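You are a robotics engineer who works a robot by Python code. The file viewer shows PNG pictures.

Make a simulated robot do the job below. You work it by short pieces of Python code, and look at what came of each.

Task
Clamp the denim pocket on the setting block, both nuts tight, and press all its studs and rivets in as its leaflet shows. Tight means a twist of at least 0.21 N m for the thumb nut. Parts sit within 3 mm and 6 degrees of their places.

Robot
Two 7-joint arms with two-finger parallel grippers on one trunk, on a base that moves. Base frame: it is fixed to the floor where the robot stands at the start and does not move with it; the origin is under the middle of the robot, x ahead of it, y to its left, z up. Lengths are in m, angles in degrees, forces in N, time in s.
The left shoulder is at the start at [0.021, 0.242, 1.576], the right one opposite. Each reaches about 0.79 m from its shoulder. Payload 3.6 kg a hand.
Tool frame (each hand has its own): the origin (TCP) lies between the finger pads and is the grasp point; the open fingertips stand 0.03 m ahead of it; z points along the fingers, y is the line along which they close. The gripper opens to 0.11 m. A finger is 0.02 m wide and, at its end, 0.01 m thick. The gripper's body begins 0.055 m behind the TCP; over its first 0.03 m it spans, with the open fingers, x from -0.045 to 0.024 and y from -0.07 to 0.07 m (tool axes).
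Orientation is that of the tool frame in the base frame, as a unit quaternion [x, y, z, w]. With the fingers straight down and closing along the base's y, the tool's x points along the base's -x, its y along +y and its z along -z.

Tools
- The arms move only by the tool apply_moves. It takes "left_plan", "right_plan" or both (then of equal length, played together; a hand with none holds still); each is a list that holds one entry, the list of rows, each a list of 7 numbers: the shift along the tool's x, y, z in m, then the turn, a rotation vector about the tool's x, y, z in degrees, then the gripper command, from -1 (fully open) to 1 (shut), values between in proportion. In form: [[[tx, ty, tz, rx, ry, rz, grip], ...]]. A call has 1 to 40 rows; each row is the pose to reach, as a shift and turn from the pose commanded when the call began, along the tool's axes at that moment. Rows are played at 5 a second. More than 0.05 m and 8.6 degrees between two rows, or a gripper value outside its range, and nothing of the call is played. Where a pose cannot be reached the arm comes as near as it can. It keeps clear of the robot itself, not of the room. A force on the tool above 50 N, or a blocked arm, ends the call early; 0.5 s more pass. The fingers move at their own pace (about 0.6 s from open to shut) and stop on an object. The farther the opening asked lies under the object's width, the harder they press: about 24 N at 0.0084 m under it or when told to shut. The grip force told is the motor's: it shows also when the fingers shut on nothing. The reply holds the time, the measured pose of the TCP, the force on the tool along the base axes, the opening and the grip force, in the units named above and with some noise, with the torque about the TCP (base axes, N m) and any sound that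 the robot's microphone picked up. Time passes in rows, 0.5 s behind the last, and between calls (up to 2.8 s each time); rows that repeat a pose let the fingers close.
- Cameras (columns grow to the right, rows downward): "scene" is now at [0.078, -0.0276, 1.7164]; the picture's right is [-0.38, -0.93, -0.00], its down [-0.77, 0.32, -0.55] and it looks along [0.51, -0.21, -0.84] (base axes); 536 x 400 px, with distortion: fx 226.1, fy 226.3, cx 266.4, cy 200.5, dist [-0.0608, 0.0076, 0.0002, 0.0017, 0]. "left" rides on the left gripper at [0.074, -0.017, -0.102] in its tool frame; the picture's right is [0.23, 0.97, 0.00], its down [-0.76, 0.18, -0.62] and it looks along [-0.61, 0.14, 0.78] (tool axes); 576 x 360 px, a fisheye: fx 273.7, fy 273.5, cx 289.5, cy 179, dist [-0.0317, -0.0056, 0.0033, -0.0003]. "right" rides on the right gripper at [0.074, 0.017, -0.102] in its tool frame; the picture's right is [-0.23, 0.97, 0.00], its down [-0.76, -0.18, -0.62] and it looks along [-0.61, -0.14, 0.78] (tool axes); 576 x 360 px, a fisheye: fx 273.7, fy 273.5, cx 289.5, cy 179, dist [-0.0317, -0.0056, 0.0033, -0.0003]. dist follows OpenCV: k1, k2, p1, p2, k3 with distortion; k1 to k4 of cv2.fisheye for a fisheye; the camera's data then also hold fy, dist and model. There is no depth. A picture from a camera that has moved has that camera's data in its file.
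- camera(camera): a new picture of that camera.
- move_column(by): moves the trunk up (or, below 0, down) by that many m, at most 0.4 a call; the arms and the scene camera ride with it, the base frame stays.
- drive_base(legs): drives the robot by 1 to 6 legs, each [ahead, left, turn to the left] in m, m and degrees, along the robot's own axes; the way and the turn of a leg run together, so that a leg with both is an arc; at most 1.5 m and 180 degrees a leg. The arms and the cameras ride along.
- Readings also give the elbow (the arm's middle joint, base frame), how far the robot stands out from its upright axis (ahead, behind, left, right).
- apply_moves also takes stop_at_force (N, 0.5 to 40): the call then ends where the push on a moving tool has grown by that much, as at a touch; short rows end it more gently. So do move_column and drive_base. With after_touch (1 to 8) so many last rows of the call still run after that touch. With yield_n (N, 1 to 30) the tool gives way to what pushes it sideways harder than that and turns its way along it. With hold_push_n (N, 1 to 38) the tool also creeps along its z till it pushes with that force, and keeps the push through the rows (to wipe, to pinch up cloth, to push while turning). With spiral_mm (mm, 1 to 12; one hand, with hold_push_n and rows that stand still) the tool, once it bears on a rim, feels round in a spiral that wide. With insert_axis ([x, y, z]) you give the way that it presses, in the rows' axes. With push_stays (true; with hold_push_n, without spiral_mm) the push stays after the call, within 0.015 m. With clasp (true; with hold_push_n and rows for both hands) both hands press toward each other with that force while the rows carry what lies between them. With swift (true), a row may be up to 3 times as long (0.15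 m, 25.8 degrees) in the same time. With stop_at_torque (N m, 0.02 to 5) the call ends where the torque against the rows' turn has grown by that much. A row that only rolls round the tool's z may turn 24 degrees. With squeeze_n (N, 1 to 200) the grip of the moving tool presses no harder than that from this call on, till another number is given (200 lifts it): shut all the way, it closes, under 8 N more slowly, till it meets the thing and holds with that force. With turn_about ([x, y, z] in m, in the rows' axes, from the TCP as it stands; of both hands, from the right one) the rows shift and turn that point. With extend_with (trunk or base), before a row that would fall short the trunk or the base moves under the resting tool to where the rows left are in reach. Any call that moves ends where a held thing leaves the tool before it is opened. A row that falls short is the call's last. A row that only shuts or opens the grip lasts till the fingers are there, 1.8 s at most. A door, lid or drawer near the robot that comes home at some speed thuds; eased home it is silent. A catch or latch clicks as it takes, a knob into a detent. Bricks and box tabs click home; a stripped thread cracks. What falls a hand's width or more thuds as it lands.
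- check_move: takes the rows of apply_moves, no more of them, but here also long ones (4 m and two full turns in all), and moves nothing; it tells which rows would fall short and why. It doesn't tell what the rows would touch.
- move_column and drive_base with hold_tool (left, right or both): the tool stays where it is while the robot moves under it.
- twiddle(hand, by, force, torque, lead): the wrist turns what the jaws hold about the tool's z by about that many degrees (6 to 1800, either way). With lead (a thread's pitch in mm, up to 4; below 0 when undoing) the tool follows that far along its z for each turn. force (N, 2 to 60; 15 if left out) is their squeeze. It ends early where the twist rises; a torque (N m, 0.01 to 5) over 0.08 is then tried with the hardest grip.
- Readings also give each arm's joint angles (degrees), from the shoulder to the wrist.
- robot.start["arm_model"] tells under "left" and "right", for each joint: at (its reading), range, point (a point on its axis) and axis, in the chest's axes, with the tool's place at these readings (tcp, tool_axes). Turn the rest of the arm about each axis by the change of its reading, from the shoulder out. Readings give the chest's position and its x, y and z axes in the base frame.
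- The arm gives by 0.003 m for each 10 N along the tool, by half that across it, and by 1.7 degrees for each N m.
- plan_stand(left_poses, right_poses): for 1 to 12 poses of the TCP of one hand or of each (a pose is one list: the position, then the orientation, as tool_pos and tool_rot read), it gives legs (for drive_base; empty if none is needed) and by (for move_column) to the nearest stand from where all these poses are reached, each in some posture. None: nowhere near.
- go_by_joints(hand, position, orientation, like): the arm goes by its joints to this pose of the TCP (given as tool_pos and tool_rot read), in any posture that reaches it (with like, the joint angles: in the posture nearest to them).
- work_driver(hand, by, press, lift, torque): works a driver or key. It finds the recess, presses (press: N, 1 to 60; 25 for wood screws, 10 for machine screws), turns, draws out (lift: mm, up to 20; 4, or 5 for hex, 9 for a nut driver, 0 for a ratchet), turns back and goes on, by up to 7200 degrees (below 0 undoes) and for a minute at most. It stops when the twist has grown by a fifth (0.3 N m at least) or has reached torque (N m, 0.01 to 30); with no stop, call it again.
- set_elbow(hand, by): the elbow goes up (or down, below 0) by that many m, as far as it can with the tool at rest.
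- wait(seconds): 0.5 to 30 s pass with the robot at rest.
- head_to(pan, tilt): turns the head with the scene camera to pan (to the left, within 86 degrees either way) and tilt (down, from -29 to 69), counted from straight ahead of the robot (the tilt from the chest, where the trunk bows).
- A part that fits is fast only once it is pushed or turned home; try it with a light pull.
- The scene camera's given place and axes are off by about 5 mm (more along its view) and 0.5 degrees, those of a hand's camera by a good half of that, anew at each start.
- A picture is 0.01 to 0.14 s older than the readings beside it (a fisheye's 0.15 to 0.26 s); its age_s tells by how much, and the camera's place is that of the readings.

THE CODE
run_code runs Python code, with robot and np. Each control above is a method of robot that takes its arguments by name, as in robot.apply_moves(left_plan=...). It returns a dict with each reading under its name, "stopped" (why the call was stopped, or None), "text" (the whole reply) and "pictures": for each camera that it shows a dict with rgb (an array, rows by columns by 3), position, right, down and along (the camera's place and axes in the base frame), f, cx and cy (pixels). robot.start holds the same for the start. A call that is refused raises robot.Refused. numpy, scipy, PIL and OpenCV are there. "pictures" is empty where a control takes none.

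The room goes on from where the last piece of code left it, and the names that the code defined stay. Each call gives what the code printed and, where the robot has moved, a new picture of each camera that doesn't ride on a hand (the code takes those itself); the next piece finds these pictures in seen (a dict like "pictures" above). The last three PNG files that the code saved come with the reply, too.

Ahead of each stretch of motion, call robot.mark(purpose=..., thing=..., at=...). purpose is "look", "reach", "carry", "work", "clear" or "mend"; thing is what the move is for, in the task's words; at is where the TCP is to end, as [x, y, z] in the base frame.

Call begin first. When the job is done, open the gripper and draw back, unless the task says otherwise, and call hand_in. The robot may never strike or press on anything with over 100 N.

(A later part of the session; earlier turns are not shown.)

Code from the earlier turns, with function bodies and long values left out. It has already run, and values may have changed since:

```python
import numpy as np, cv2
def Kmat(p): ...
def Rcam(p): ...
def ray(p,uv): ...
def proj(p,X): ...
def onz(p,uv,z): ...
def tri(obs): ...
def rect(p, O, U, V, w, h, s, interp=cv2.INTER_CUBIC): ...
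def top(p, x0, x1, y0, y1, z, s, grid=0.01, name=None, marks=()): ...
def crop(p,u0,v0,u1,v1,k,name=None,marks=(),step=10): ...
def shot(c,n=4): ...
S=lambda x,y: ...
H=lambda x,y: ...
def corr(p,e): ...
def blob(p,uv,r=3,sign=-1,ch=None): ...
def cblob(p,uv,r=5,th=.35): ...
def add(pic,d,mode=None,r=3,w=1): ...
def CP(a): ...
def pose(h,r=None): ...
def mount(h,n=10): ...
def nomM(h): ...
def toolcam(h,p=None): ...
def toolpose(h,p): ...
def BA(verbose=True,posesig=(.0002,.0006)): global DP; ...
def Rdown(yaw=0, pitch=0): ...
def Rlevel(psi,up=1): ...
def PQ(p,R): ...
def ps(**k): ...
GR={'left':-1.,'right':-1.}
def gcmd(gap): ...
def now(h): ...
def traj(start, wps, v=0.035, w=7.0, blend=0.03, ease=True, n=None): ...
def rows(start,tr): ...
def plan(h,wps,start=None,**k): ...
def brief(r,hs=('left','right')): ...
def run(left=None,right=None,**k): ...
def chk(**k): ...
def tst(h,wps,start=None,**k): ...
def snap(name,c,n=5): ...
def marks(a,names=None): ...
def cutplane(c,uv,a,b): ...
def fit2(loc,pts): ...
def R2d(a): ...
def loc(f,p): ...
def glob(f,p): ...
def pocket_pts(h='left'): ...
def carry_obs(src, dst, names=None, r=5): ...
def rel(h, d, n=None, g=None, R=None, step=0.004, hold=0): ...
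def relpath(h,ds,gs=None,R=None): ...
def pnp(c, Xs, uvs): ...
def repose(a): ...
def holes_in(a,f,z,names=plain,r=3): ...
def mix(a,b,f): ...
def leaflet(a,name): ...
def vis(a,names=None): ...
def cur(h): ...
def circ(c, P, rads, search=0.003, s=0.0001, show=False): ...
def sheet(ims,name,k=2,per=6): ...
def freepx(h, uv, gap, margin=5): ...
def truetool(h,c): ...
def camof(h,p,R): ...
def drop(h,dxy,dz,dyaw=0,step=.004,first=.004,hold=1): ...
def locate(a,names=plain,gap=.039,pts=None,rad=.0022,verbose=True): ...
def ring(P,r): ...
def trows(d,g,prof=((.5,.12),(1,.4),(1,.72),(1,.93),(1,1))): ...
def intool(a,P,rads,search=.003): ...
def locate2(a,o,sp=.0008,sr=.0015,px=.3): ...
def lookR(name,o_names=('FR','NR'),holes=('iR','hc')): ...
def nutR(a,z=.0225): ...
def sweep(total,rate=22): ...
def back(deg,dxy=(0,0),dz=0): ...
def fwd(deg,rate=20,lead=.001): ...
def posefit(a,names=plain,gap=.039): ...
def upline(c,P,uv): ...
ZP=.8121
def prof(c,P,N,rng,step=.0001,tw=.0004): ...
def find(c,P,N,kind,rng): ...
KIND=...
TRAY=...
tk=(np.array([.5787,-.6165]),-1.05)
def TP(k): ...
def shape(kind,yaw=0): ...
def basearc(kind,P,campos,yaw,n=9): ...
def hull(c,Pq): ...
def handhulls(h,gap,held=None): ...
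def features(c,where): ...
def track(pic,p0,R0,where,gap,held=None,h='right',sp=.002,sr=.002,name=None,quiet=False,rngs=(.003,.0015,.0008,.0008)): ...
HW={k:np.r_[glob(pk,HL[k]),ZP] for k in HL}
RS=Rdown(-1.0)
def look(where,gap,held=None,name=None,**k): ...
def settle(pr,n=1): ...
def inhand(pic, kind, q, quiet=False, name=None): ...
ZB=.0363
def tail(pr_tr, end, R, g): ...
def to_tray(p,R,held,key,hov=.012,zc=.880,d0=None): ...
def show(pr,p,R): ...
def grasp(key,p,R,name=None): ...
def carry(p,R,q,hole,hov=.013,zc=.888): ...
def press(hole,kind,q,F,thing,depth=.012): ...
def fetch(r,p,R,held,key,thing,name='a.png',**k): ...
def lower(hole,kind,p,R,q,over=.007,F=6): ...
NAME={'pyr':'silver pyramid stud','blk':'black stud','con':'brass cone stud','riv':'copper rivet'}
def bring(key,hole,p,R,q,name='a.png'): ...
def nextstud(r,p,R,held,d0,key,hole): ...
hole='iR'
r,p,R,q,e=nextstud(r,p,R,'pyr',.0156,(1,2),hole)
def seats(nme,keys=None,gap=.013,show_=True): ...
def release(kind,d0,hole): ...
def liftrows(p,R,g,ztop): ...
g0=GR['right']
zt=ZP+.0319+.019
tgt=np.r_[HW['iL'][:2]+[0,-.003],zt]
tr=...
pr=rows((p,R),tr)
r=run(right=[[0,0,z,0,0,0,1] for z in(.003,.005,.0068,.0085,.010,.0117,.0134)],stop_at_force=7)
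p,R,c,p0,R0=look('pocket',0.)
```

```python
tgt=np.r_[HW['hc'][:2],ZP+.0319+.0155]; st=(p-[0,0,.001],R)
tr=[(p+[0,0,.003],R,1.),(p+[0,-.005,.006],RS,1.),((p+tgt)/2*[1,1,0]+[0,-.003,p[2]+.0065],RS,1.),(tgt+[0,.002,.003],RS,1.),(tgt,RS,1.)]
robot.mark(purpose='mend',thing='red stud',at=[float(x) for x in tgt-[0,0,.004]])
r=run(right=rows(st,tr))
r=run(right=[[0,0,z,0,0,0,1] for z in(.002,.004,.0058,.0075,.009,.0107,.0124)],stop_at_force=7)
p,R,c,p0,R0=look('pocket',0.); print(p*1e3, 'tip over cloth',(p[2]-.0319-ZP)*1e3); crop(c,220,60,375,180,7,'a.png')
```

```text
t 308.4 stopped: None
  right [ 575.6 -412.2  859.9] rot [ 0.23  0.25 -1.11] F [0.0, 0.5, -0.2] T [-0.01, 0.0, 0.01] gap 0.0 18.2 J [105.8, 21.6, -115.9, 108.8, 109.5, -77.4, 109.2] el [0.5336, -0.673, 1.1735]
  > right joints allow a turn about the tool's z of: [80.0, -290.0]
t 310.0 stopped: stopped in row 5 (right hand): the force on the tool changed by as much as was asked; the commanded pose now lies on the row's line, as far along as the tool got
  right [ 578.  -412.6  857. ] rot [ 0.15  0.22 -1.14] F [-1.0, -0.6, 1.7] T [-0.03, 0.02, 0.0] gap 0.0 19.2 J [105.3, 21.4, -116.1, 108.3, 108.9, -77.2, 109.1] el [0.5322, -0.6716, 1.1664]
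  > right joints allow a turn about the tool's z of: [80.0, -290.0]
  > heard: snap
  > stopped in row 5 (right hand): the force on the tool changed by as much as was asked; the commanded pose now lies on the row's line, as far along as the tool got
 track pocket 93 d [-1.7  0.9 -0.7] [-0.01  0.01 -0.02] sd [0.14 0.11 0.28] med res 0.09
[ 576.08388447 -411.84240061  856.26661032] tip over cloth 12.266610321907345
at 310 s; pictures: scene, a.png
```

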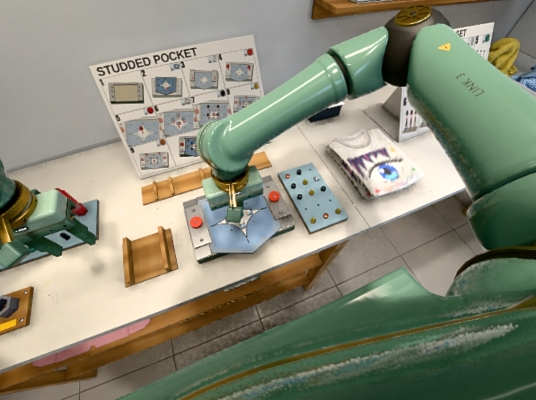

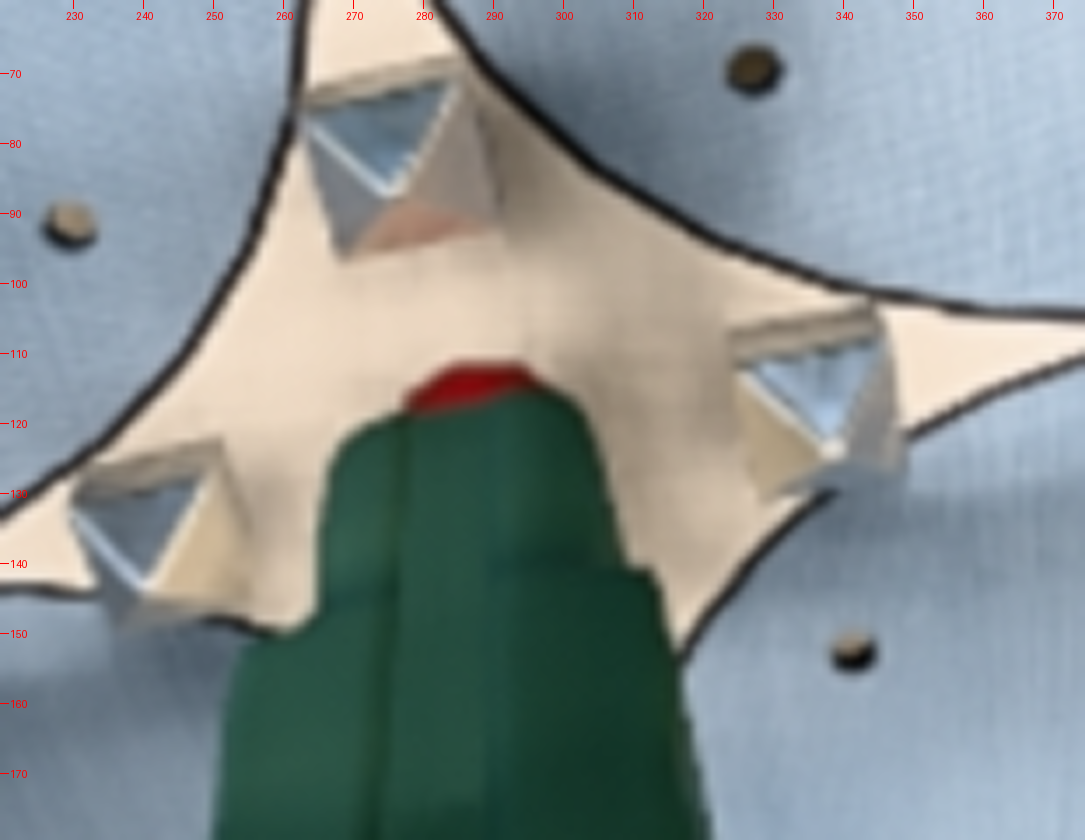

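```python
def to_tray(p,R,key,hov=.012,zc=.880,slow=True,bias=(0,0)):
    kind=TRAY[key]; g0=GR['right']; g1=gcmd(2*KIND[kind]['R']+.008)
    tgt=TP(key)+[0,0,ZB+hov]-RS.apply([-.0003,0,0]); xy=p[:2]+bias; d=tgt[:2]-xy; u=d/np.linalg.norm(d)
    zs=(p[2]+.002,p[2]+.005,p[2]+.0095,ZP+.0319+.019) if slow else (p[2]+.003,p[2]+.009)
    tr=[(np.r_[xy,z],R,g0) for z in zs]
    tr+=traj(tr[-1],[(np.r_[xy+u*.006,zc-.006],RS,g0),(np.r_[xy+u*.03,zc],RS,(g0+g1)/2),(np.r_[tgt[:2]-u*.025,zc-.004],RS,g1),(tgt+[0,0,.018],RS,g1),(tgt+[0,0,.004],RS,g1)],v=.036,blend=.014)
    return rows((p,R),tail(tr,tgt,RS,g1)),tgt
def nextstud(r,p,R,key,hole,**k):
    kind=TRAY[key]
    pr,tgt=to_tray(p,R,key,**k)
    robot.mark(purpose='reach',thing=NAME[kind],at=[float(x) for x in TP(key)+[0,0,ZB]])
    r=run(right=pr)
    p,R,cc,p0,R0=look('tray',2*KIND[kind]['R']+.008); print(' to hover',((tgt-p)*1e3).round(2))
    P,Nn=basearc(kind,TP(key),cc['position'],tk[1]); d,s_,ok=find(cc,np.array(P),np.array(Nn),np.zeros(len(P)),.0015)
    print(' stud edge',np.round(np.median(d)*1e3,2),np.median(s_).round(2),ok.sum(),len(P)); crop(cc,130,0,450,225,3,'c.png',step=20)
    globals().update(r=r,p=p,R=R)
    assert r['stopped'] is None and 'heard' not in r['text'] and abs(np.median(d))<.001 and np.median(s_)>.15 and np.linalg.norm((TP(key)-p)[:2])<.004
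    r,p,R,q=grasp(key,p,R); globals().update(r=r,p=p,R=R,q=q)
    assert r['stopped'] is None and 'heard' not in r['text'] and -.0022<r['right_finger_gap']-2*KIND[kind]['R']<.001 and .0328<q[2]<.0368
    return bring(key,hole,p,R,q)
hole='iF'; key=(3,2)
show(to_tray(p,R,key,slow=False)[0],p,R)
r,p,R,q,e=nextstud(r,p,R,key,hole,slow=False)
```

```text
[[ 5.761e+02 -4.118e+02  8.593e+02  1.000e+00]
 [ 5.761e+02 -4.118e+02  8.653e+02  1.000e+00]
 [ 5.773e+02 -4.195e+02  8.737e+02  1.000e+00]
 [ 5.825e+02 -4.506e+02  8.798e+02  8.000e-01]
 [ 5.882e+02 -4.859e+02  8.790e+02  8.000e-01]
 [ 5.940e+02 -5.211e+02  8.783e+02  7.000e-01]
 [ 5.998e+02 -5.564e+02  8.775e+02  7.000e-01]
 [ 6.056e+02 -5.916e+02  8.768e+02  7.000e-01]
 [ 6.114e+02 -6.267e+02  8.755e+02  6.000e-01]
 [ 6.156e+02 -6.525e+02  8.588e+02  6.000e-01]
 [ 6.157e+02 -6.532e+02  8.473e+02  6.000e-01]
 [ 6.157e+02 -6.532e+02  8.445e+02  6.000e-01]
 [ 6.157e+02 -6.532e+02  8.433e+02  6.000e-01]
 [ 6.157e+02 -6.532e+02  8.433e+02  6.000e-01]]
t 312.9 stopped: None
  right [ 617.5 -653.3  844.9] rot [-0.17 -0.05 -1.02] F [1.1, 0.3, 0.3] T [0.03, 0.01, 0.02] gap 0.0208 0.0 J [104.1, 57.3, -117.7, 105.8, 107.2, -78.2, 71.9] el [0.4217, -0.8306, 1.1518]
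  > right joints allow a turn about the tool's z of: [100.0, -240.0]
 track tray 76 d [-1.6 -0.7 -1.4] [-0.07 -0.02  0.09] sd [0.17 0.16 0.29] med res 0.09
 to hover [-0.47  0.84  0.45]
 stud edge 0.2 0.43 5 5
t 314.6 stopped: None
  right [ 616.9 -653.4  830.5] rot [ 0.2  -0.07 -1.07] F [0.6, 0.4, -0.7] T [-0.02, 0.01, 0.03] gap 0.0123 24.0 J [102.4, 57.1, -117.6, 105.1, 105.7, -76.3, 71.2] el [0.4239, -0.8282, 1.1467]
  > right joints allow a turn about the tool's z of: [100.0, -240.0]
 track tray 75 d [-1.4  0.5 -0.1] [-0.01  0.02  0.03] sd [0.17 0.12 0.27] med res 0.09
 by tray [-0.59 -0.99 35.89]
 in hand [-0.13 -0.2  35.89] n 9 edge 0.4 res 0.04
 in hand [ 0.36 -0.2  34.89] n 9 edge 0.39 res 0.04
t 318.0 stopped: None
  right [ 607.3 -412.5  861.8] rot [-0.03 -0.03 -0.99] F [-0.6, 0.4, -0.4] T [-0.01, 0.02, 0.03] gap 0.0123 23.6 J [105.4, 20.5, -115.2, 102.3, 111.9, -78.1, 103.7] el [0.5347, -0.6642, 1.1695]
  > right joints allow a turn about the tool's z of: [90.0, -290.0]
 track pocket 110 d [-2.5  0.3 -1.4] [ 0.01 -0.01  0.03] sd [0.11 0.11 0.23] med res 0.1
 in hand [ 0.92 -0.2  34.89] n 9 edge 0.26 res 0.37
 !! in-hand measure differs; kept the one of the grasp
 e [  0.79  -0.48 -13.46]
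at 318 s; pictures: scene, c.png, a.png, b.png
```

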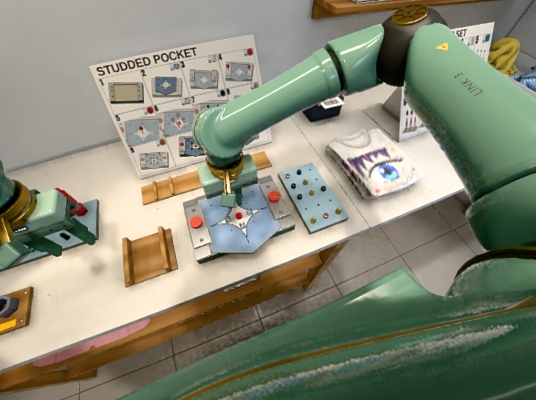

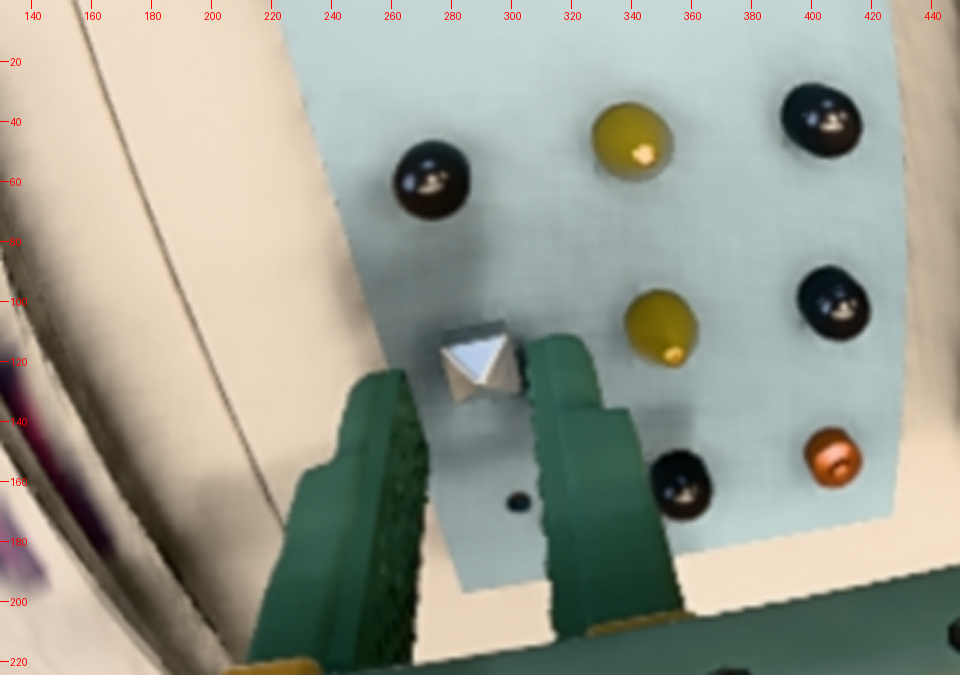

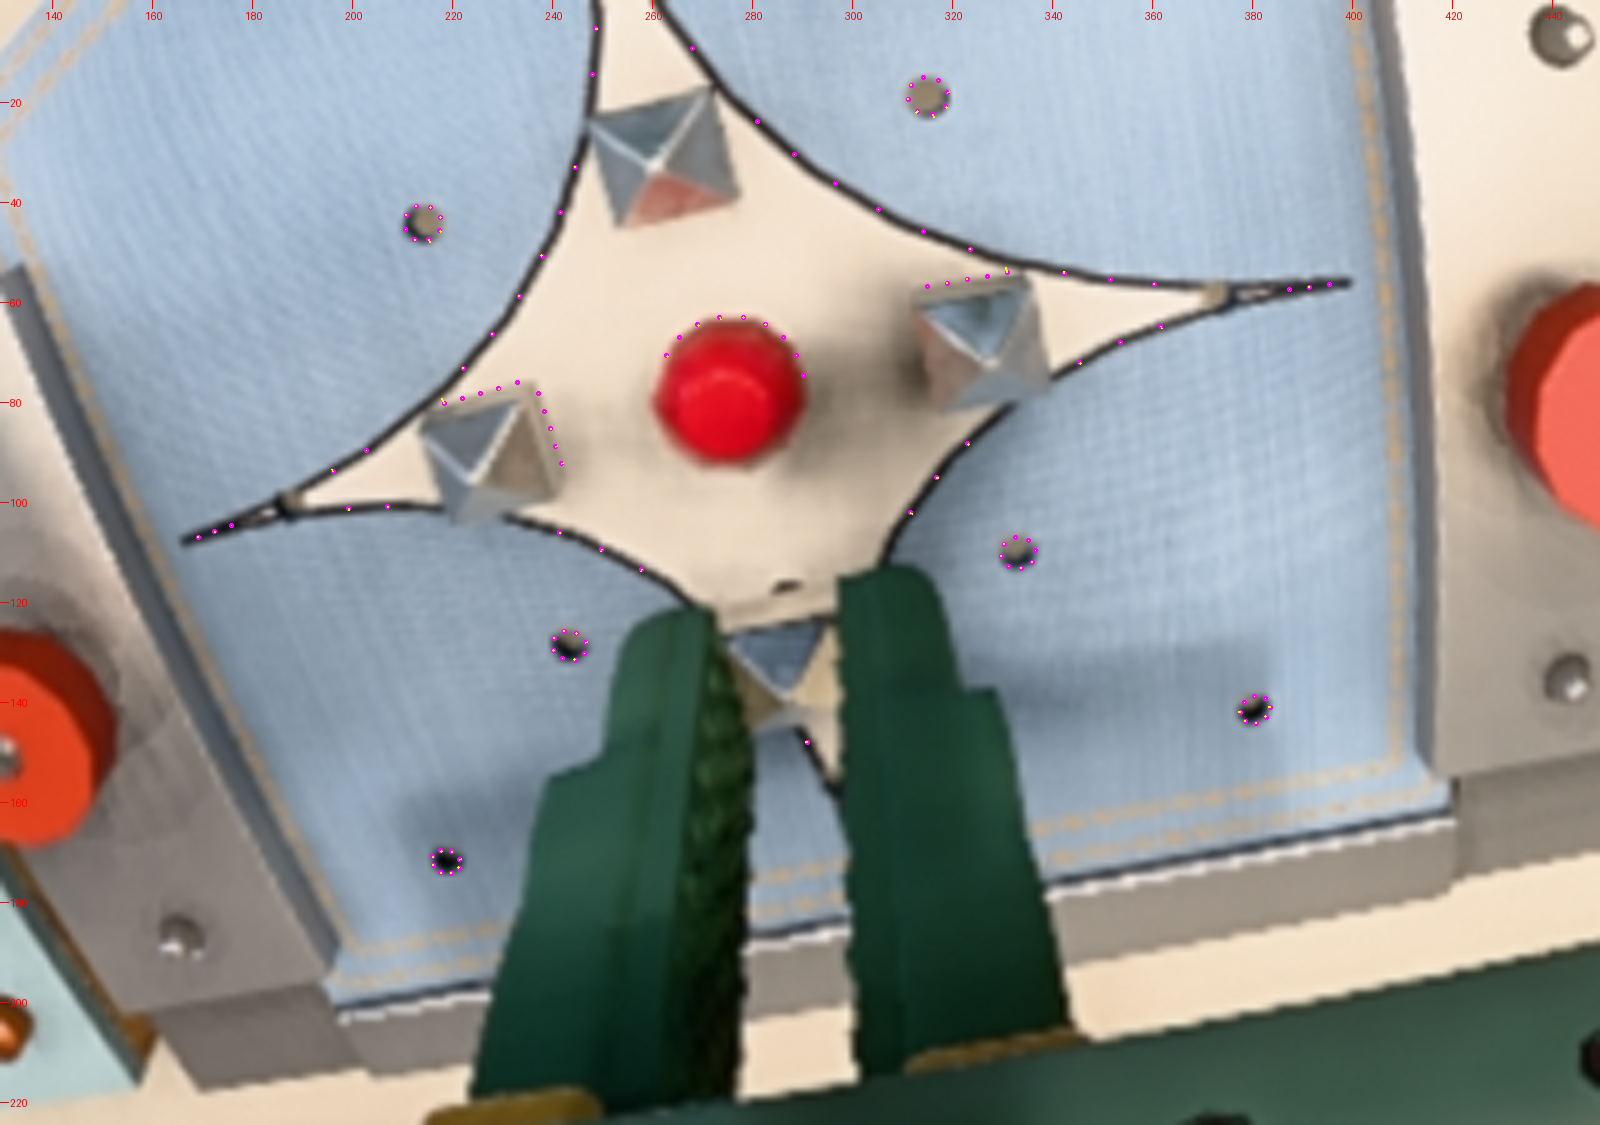

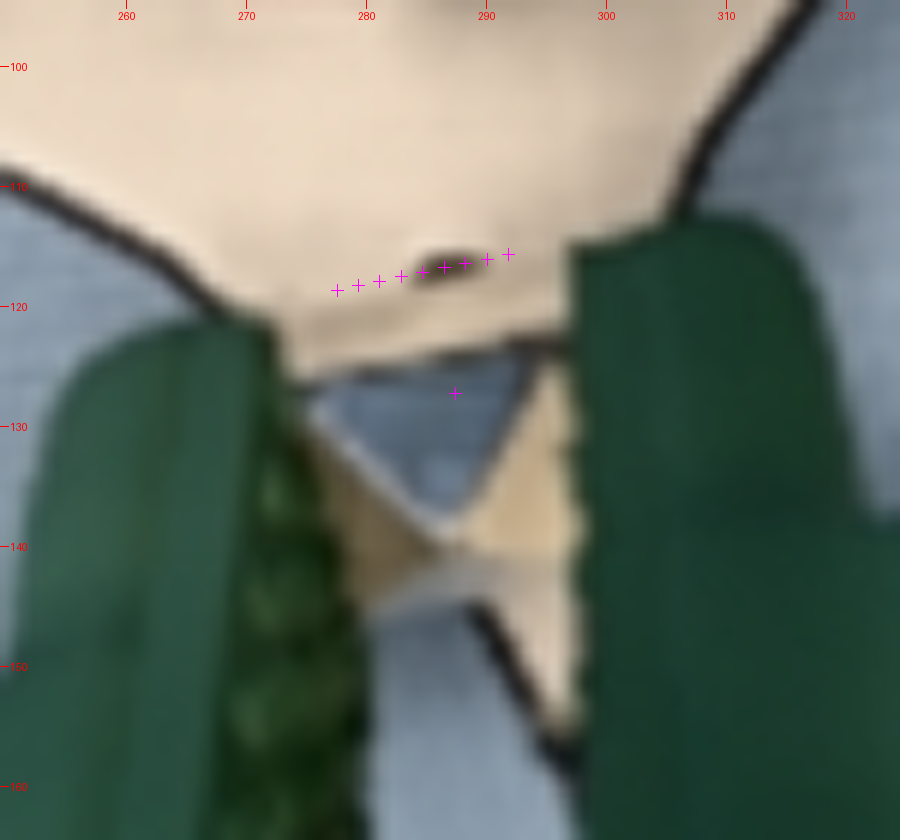

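```python
r,p,R,e=lower(hole,'pyr',p,R,q)
assert 'snap' in r['text'] and 'pop' not in r['text']
r,p,R,off=release('pyr',.019,hole)
hole='dNL'; key=(2,0)
r,p,R,q,e=nextstud(r,p,R,key,hole)
```

```text
d [  0.81  -0.44 -13.46]
t 320.0 stopped: stopped in row 8 (right hand): the force on the tool changed by as much as was asked; the commanded pose now lies on the row's line, as far along as the tool got
  right [ 607.1 -412.7  847. ] rot [ 0.04  0.04 -1.02] F [-1.1, -1.1, 2.4] T [-0.01, 0.06, 0.0] gap 0.0123 24.1 J [103.7, 20.2, -115.7, 101.2, 110.2, -77.2, 103.2] el [0.5338, -0.6669, 1.1587]
  > right joints allow a turn about the tool's z of: [90.0, -280.0]
  > heard: snap
  > stopped in row 8 (right hand): the force on the tool changed by as much as was asked; the commanded pose now lies on the row's line, as far along as the tool got
 track pocket 109 d [-1.7  0.3  1.2] [ 0.01 -0.    0.03] sd [0.1  0.1  0.22] med res 0.09
 in hand [ 0.31 -0.2  34.89] n 9 edge 0.36 res 0.06
 z 847.81 e [ 0.41  0.08 -0.82]
t 320.7 stopped: None
  right [ 607.6 -412.5  846.6] rot [-0.02  0.01 -1.09] F [-0.2, 0.2, -0.3] T [0.02, -0.01, -0.01] gap 0.019 0.0 J [103.6, 20.2, -115.7, 101.1, 110.2, -77.2, 103.2] el [0.5338, -0.6669, 1.1587]
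  > right joints allow a turn about the tool's z of: [90.0, -280.0]
 track pocket 108 d [-1.6 -0.2  0.4] [ 0.01  0.01 -0.01] sd [0.1  0.1  0.23] med res 0.09
 off [-0.66 -0.14] z 847.0
t 323.8 stopped: None
  right [ 580.  -581.8  845.8] rot [-0.28  0.16 -0.75] F [-0.5, 0.0, -0.2] T [0.02, 0.0, 0.0] gap 0.0208 0.1 J [105.6, 50.6, -119.9, 116.1, 103.3, -77.7, 89.0] el [0.449, -0.8042, 1.1591]
  > right joints allow a turn about the tool's z of: [90.0, -260.0]
 track tray 95 d [-0.6 -0.4 -1. ] [-0.06  0.01 -0.02] sd [0.16 0.16 0.26] med res 0.09
 to hover [-0.66  1.24 -1.18]
 stud edge -0.2 0.96 9 9
t 325.5 stopped: None
  right [ 581.8 -580.4  832. ] rot [ 0.07 -0.02 -1.18] F [1.5, -1.5, 1.7] T [-0.06, -0.01, -0.02] gap 0.0124 23.5 J [103.5, 50.1, -119.9, 115.3, 100.8, -75.9, 89.4] el [0.4514, -0.8053, 1.1511]
  > right joints allow a turn about the tool's z of: [80.0, -260.0]
 track tray 95 d [-1.8  0.1 -0.8] [-0.06  0.03 -0.08] sd [0.16 0.14 0.26] med res 0.09
 by tray [ 0.11 -1.08 36.3 ]
 in hand [-0.23 -0.13 36.3 ] n 13 edge 1.03 res 0.02
 in hand [ 2.60e-01 -2.00e-02  3.53e+01] n 13 edge 1.03 res 0.03
t 328.4 stopped: None
  right [ 549.6 -382.4  861.6] rot [ 0.31 -0.11 -0.77] F [1.2, -0.7, -0.3] T [0.01, -0.02, -0.01] gap 0.0124 24.3 J [105.6, 16.8, -115.3, 111.2, 108.1, -77.8, 116.6] el [0.5384, -0.6482, 1.1713]
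  > right joints allow a turn about the tool's z of: [60.0, -300.0]
 track pocket 48 d [-1.4 -0.8 -0.5] [-0.01  0.    0.09] sd [0.3  0.2  0.47] med res 0.13
 in hand [ 0.16 -0.06 35.3 ] n 13 edge 1.21 res 0.03
 e [  1.03  -0.19 -12.77]
at 328 s; pictures: scene, c.png, a.png, b.png
```

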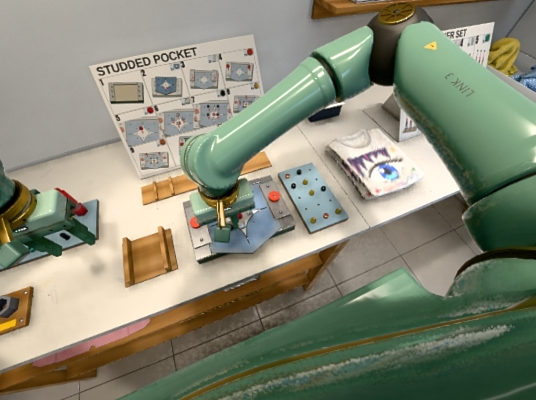

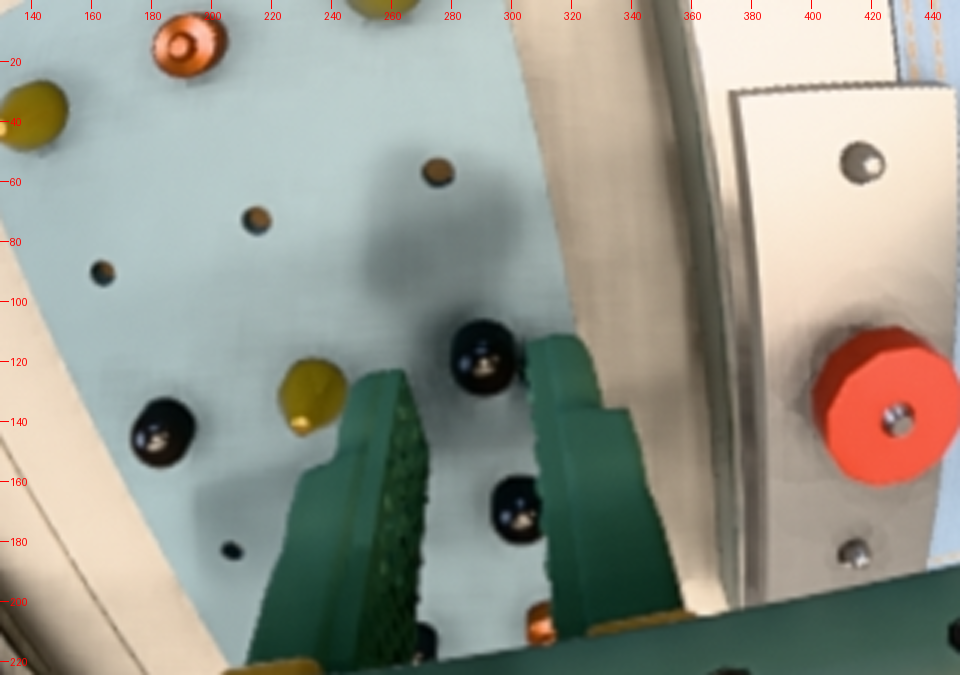

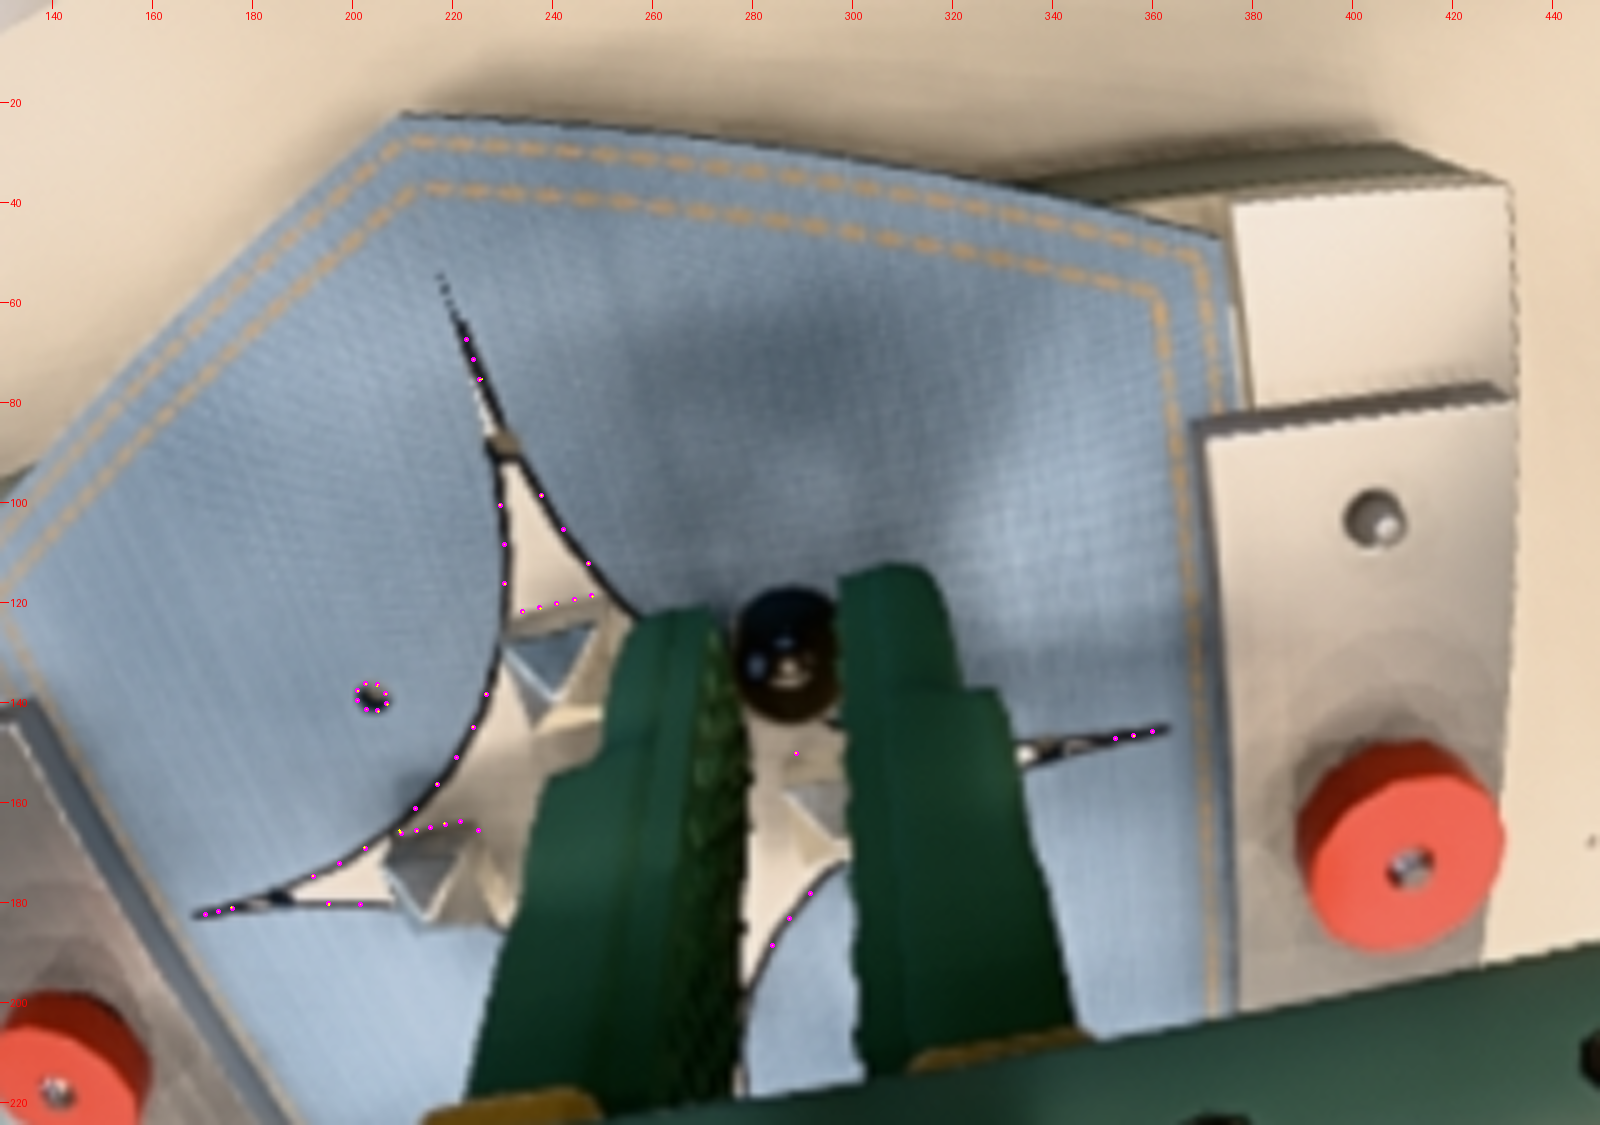

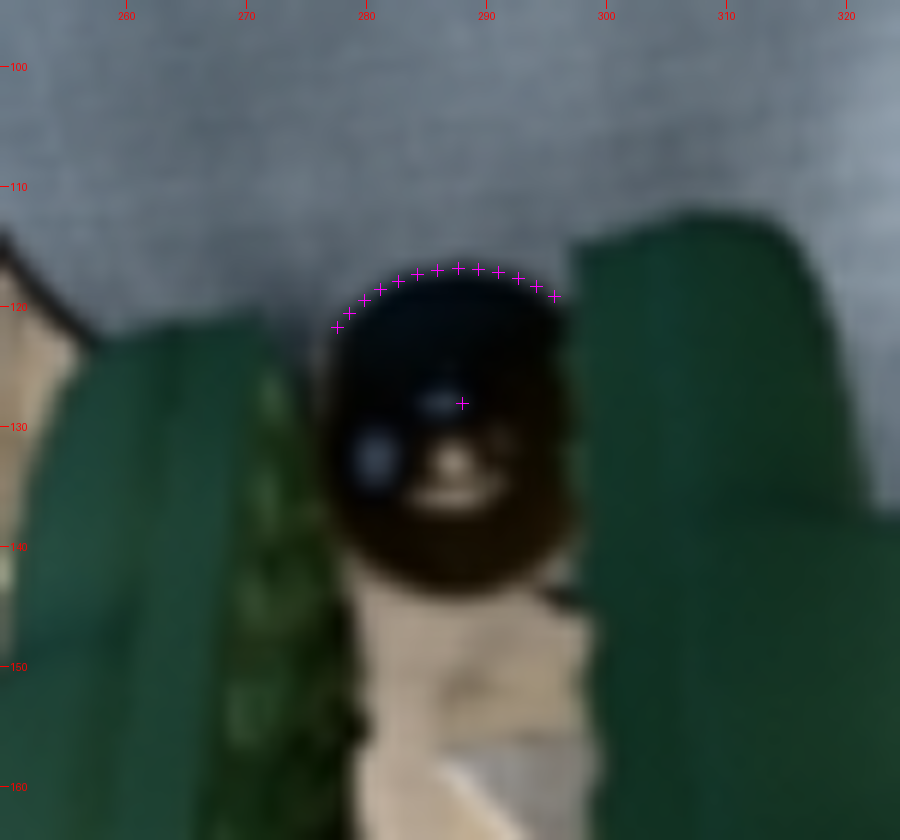

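```python
r,p,R,e=lower(hole,'blk',p,R,q)
assert 'snap' in r['text'] and 'pop' not in r['text']
r,p,R,off=release('blk',.017,hole)
assert abs(off[1])<.0012
hole='dNR'; key=(2,2)
r,p,R,q,e=nextstud(r,p,R,key,hole,bias=(0,off[1]))
```

```text
d [  1.07  -0.04 -12.77]
t 330.4 stopped: stopped in row 7 (right hand): the force on the tool changed by as much as was asked; the commanded pose now lies on the row's line, as far along as the tool got
  right [ 551.9 -383.9  848.1] rot [ 0.13 -0.   -1.29] F [-1.9, 0.1, 2.5] T [-0.02, 0.04, 0.0] gap 0.0124 24.6 J [104.0, 16.5, -116.0, 110.0, 106.4, -77.0, 116.5] el [0.5384, -0.6458, 1.1553]
  > right joints allow a turn about the tool's z of: [60.0, -300.0]
  > heard: snap
  > stopped in row 7 (right hand): the force on the tool changed by as much as was asked; the commanded pose now lies on the row's line, as far along as the tool got
 track pocket 50 d [-1.2  0.1 -0.4] [-0.02 -0.01  0.04] sd [0.31 0.21 0.47] med res 0.14
 in hand [ 0.2  -0.24 35.3 ] n 13 edge 1.28 res 0.03
 z 847.61 e [-0.55  0.25 -0.21]
t 331.1 stopped: None
  right [ 551.9 -384.4  847.9] rot [ 0.11  0.05 -1.28] F [-0.4, 0.6, -0.2] T [-0.01, 0.0, 0.01] gap 0.0175 0.1 J [104.0, 16.6, -116.0, 110.1, 106.4, -77.0, 116.5] el [0.5385, -0.647, 1.1611]
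  > right joints allow a turn about the tool's z of: [60.0, -300.0]
 track pocket 54 d [-2.  -0.  -0.7] [-0.   -0.01  0.07] sd [0.32 0.21 0.49] med res 0.12
 off [0.08 0.6 ] z 847.1
t 334.6 stopped: None
  right [ 580.3 -652.2  845.7] rot [-0.33 -0.13 -0.81] F [0.3, 0.1, 0.6] T [-0.01, 0.03, 0.04] gap 0.0218 0.1 J [106.2, 61.9, -120.3, 114.9, 103.5, -78.5, 77.0] el [0.4053, -0.8453, 1.1581]
  > right joints allow a turn about the tool's z of: [100.0, -250.0]
 track tray 79 d [-1.   0.   0.2] [-0.01  0.01  0.02] sd [0.17 0.13 0.28] med res 0.09
 to hover [-1.2  -0.64 -2.28]
 stud edge -0.2 1.12 9 9
t 336.4 stopped: None
  right [ 578.5 -653.1  832. ] rot [ 0.02 -0.28 -1.29] F [-0.9, 0.0, 0.6] T [0.0, 0.01, 0.01] gap 0.0128 23.9 J [103.8, 61.7, -120.3, 114.0, 101.2, -76.0, 76.7] el [0.4013, -0.8422, 1.1502]
  > right joints allow a turn about the tool's z of: [100.0, -250.0]
 track tray 68 d [-0.7  0.1 -1.2] [ 0.02  0.04 -0.07] sd [0.19 0.12 0.29] med res 0.09
 by tray [-0.3   0.09 35.05]
 in hand [-1.31 -0.26 35.05] n 13 edge 1.21 res 0.06
 in hand [-0.82 -0.17 34.05] n 13 edge 1.23 res 0.05
t 339.3 stopped: None
  right [ 547.7 -438.4  859.7] rot [ 0.12  0.29 -0.86] F [0.1, 0.5, 0.0] T [-0.03, 0.0, 0.02] gap 0.0128 23.7 J [105.0, 27.2, -116.7, 117.1, 104.9, -78.2, 113.0] el [0.5207, -0.7021, 1.1689]
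  > right joints allow a turn about the tool's z of: [60.0, -290.0]
 track pocket 64 d [-1.6  0.2  1.4] [ 0.01 -0.02 -0.  ] sd [0.33 0.14 0.53] med res 0.12
 in hand [-8.000e-01 -2.000e-02  3.405e+01] n 13 edge 1.16 res 0.11
 e [  1.31  -0.77 -14.86]
at 339 s; pictures: scene, c.png, a.png, b.png
```

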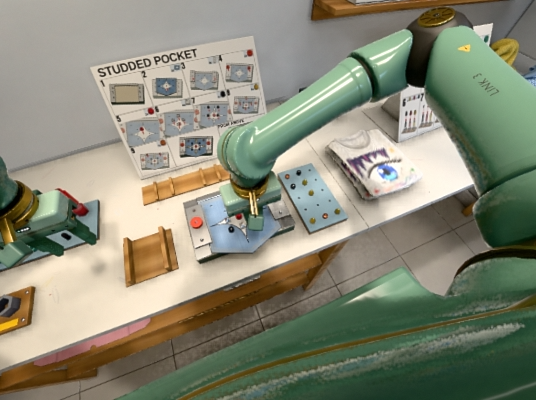

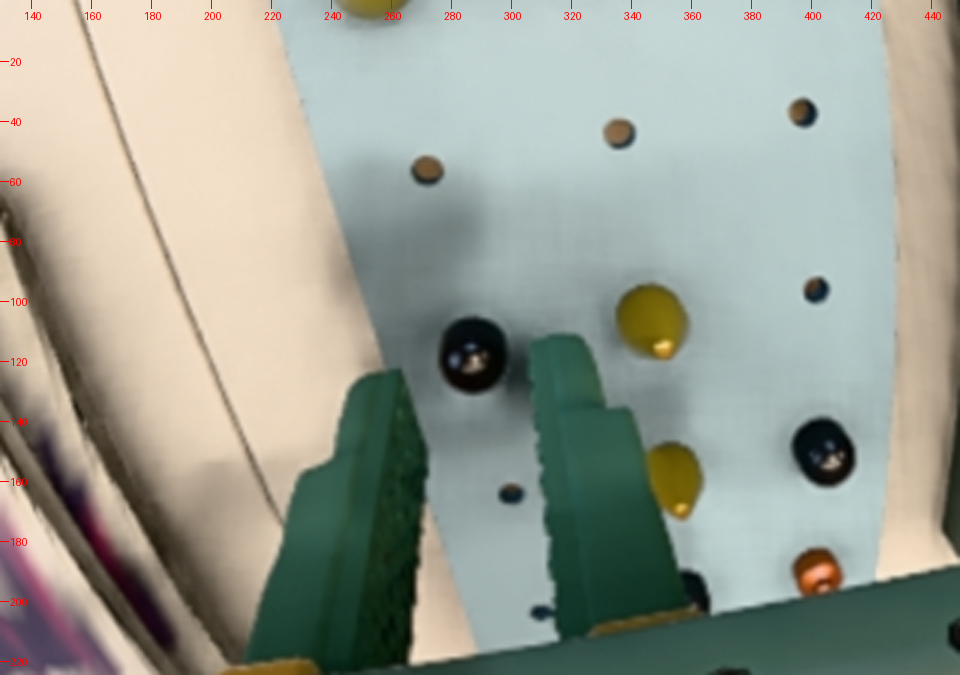

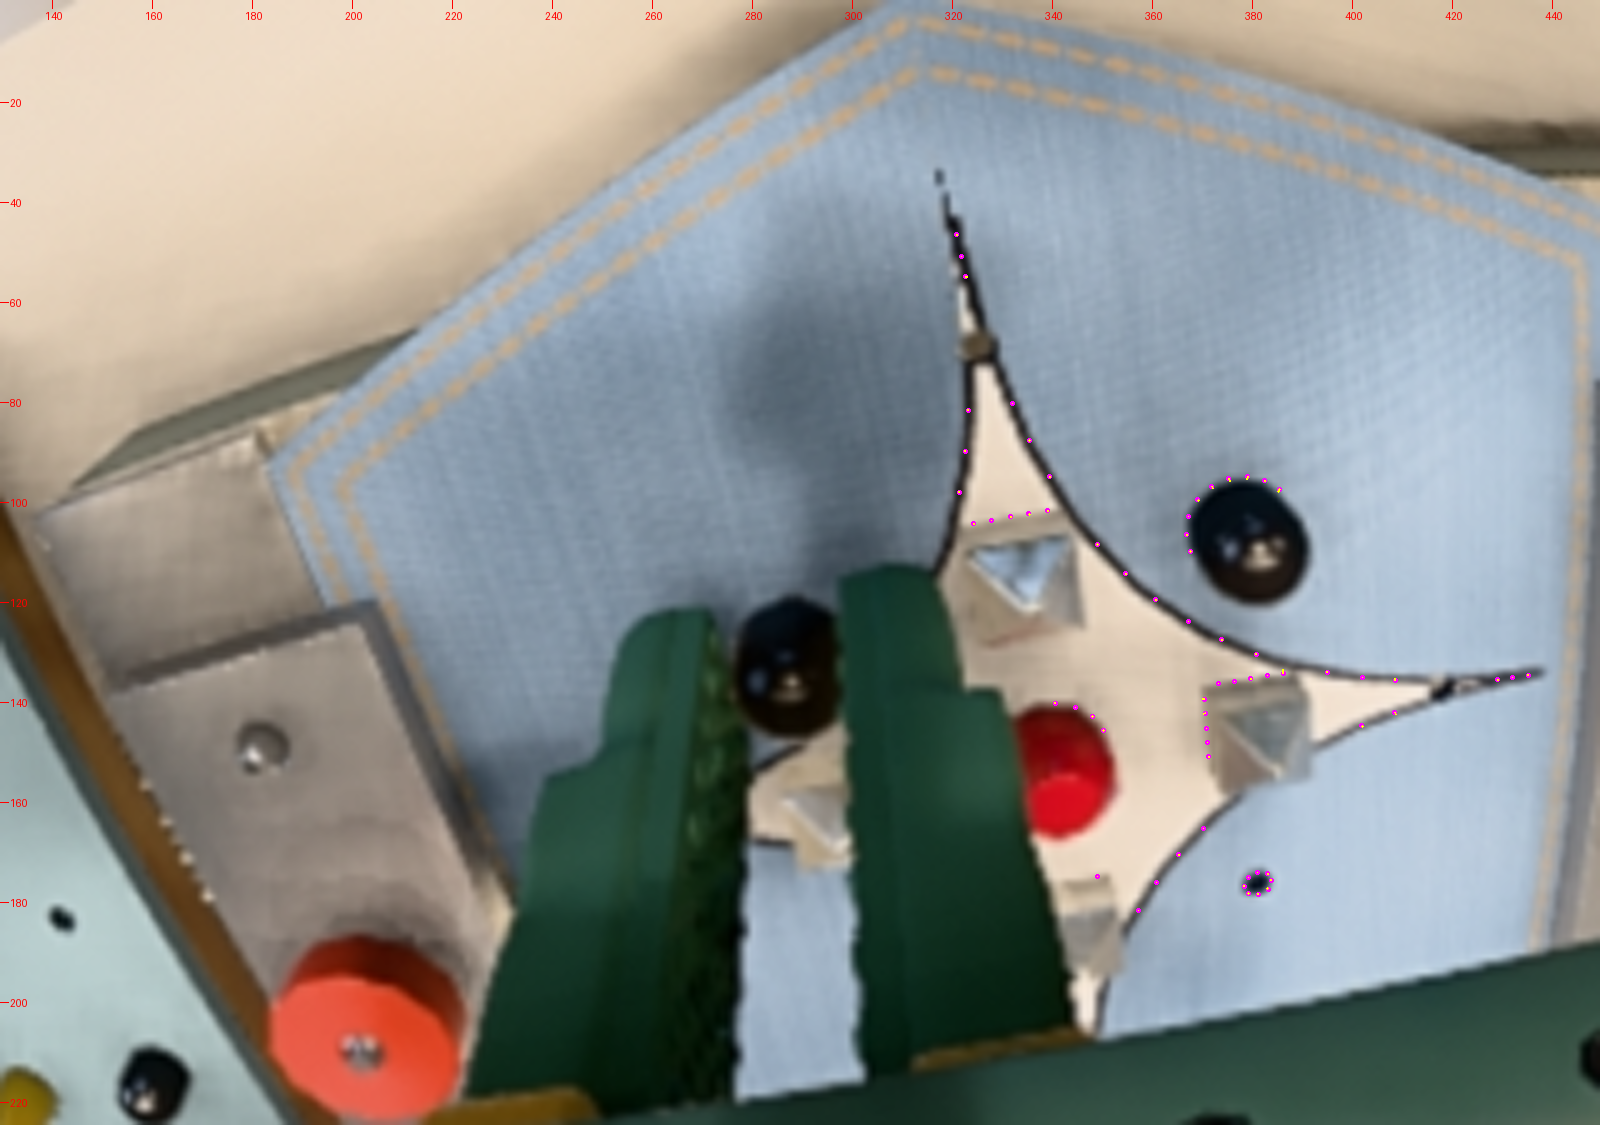

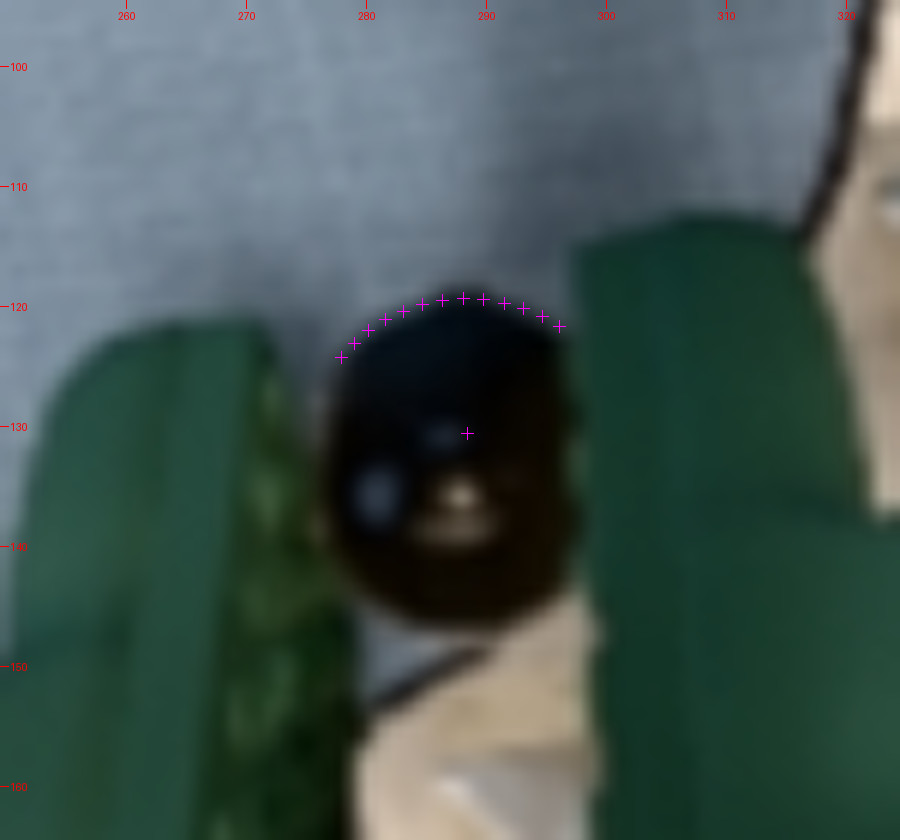

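```python
KIND['blk']['R']=.0067; q=q+[.0003,0,0]
r,p,R,e=lower(hole,'blk',p,R,q)
assert 'snap' in r['text'] and 'pop' not in r['text']
r,p,R,off=release('blk',.017,hole)
assert abs(off[1])<.0012
hole='dFL'; key=(3,0)
r,p,R,q,e=nextstud(r,p,R,key,hole,bias=(0,off[1]))
```

```text
d [  1.46  -0.69 -14.86]
t 341.1 stopped: stopped in row 6 (right hand): the force on the tool changed by as much as was asked; the commanded pose now lies on the row's line, as far along as the tool got
  right [ 550.1 -439.1  846.7] rot [ 0.15 -0.27 -0.88] F [-0.1, 2.4, 1.2] T [0.12, 0.01, 0.02] gap 0.0128 24.0 J [103.2, 26.9, -117.3, 116.1, 102.3, -77.3, 113.0] el [0.5201, -0.6988, 1.1623]
  > right joints allow a turn about the tool's z of: [60.0, -290.0]
  > heard: snap
  > stopped in row 6 (right hand): the force on the tool changed by as much as was asked; the commanded pose now lies on the row's line, as far along as the tool got
 track pocket 57 d [-1.6  0.1 -0. ] [ 0.05 -0.   -0.07] sd [0.34 0.13 0.51] med res 0.1
 in hand [-0.57 -0.16 34.05] n 13 edge 1.25 res 0.06
 z 846.11 e [-0.16  0.02  0.03]
t 342.0 stopped: None
  right [ 549.6 -440.9  847.1] rot [-0.01 -0.27 -0.8 ] F [0.6, 0.4, -0.2] T [0.02, 0.01, 0.0] gap 0.0166 0.1 J [103.2, 27.0, -117.4, 116.2, 102.3, -77.3, 113.0] el [0.5201, -0.6988, 1.1623]
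  > right joints allow a turn about the tool's z of: [60.0, -290.0]
 track pocket 64 d [-1.3  0.3 -0.8] [ 0.06  0.   -0.06] sd [0.27 0.12 0.45] med res 0.13
 off [0.5  0.88] z 845.6
t 345.4 stopped: None
  right [ 617.8 -580.1  843.9] rot [ 0.01 -0.08 -1.07] F [0.5, 0.5, 0.6] T [-0.03, 0.03, -0.01] gap 0.0216 0.1 J [102.5, 47.3, -116.5, 106.7, 106.2, -77.8, 83.2] el [0.4615, -0.7928, 1.1537]
  > right joints allow a turn about the tool's z of: [100.0, -260.0]
 track tray 97 d [-1.6 -1.1  0.2] [-0.01 -0.01 -0.04] sd [0.15 0.14 0.22] med res 0.09
 to hover [0.24 0.07 0.03]
 stud edge -0.0 1.1 9 9
t 347.1 stopped: None
  right [ 618.7 -579.7  831.8] rot [ 0.03 -0.04 -0.95] F [-0.6, -0.2, 0.8] T [-0.01, 0.06, -0.01] gap 0.0129 23.9 J [100.9, 46.7, -116.6, 105.8, 104.6, -76.6, 82.9] el [0.4643, -0.789, 1.1498]
  > right joints allow a turn about the tool's z of: [100.0, -260.0]
 track tray 88 d [-1.7 -0.1  0.2] [-0.03  0.   -0.07] sd [0.15 0.14 0.25] med res 0.09
 by tray [-0.47 -1.02 36.65]
 in hand [-0.41 -0.16 36.65] n 13 edge 1.0 res 0.03
 in hand [ 5.000e-02 -2.000e-02  3.565e+01] n 13 edge 1.0 res 0.04
t 349.9 stopped: None
  right [ 607.8 -383.6  860.7] rot [-0.28  0.45 -1.11] F [-0.6, -0.2, 0.0] T [0.02, 0.01, 0.0] gap 0.0129 24.1 J [103.0, 15.8, -113.3, 97.7, 113.1, -80.0, 104.8] el [0.5394, -0.6417, 1.1612]
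  > right joints allow a turn about the tool's z of: [90.0, -290.0]
 track pocket 111 d [-1.6 -0.   1. ] [ 0.   -0.01  0.03] sd [0.12 0.13 0.27] med res 0.09
 in hand [-0.17 -0.   35.65] n 13 edge 1.14 res 0.05
 e [ -0.21  -0.33 -13.18]
at 350 s; pictures: scene, c.png, a.png, b.png
```

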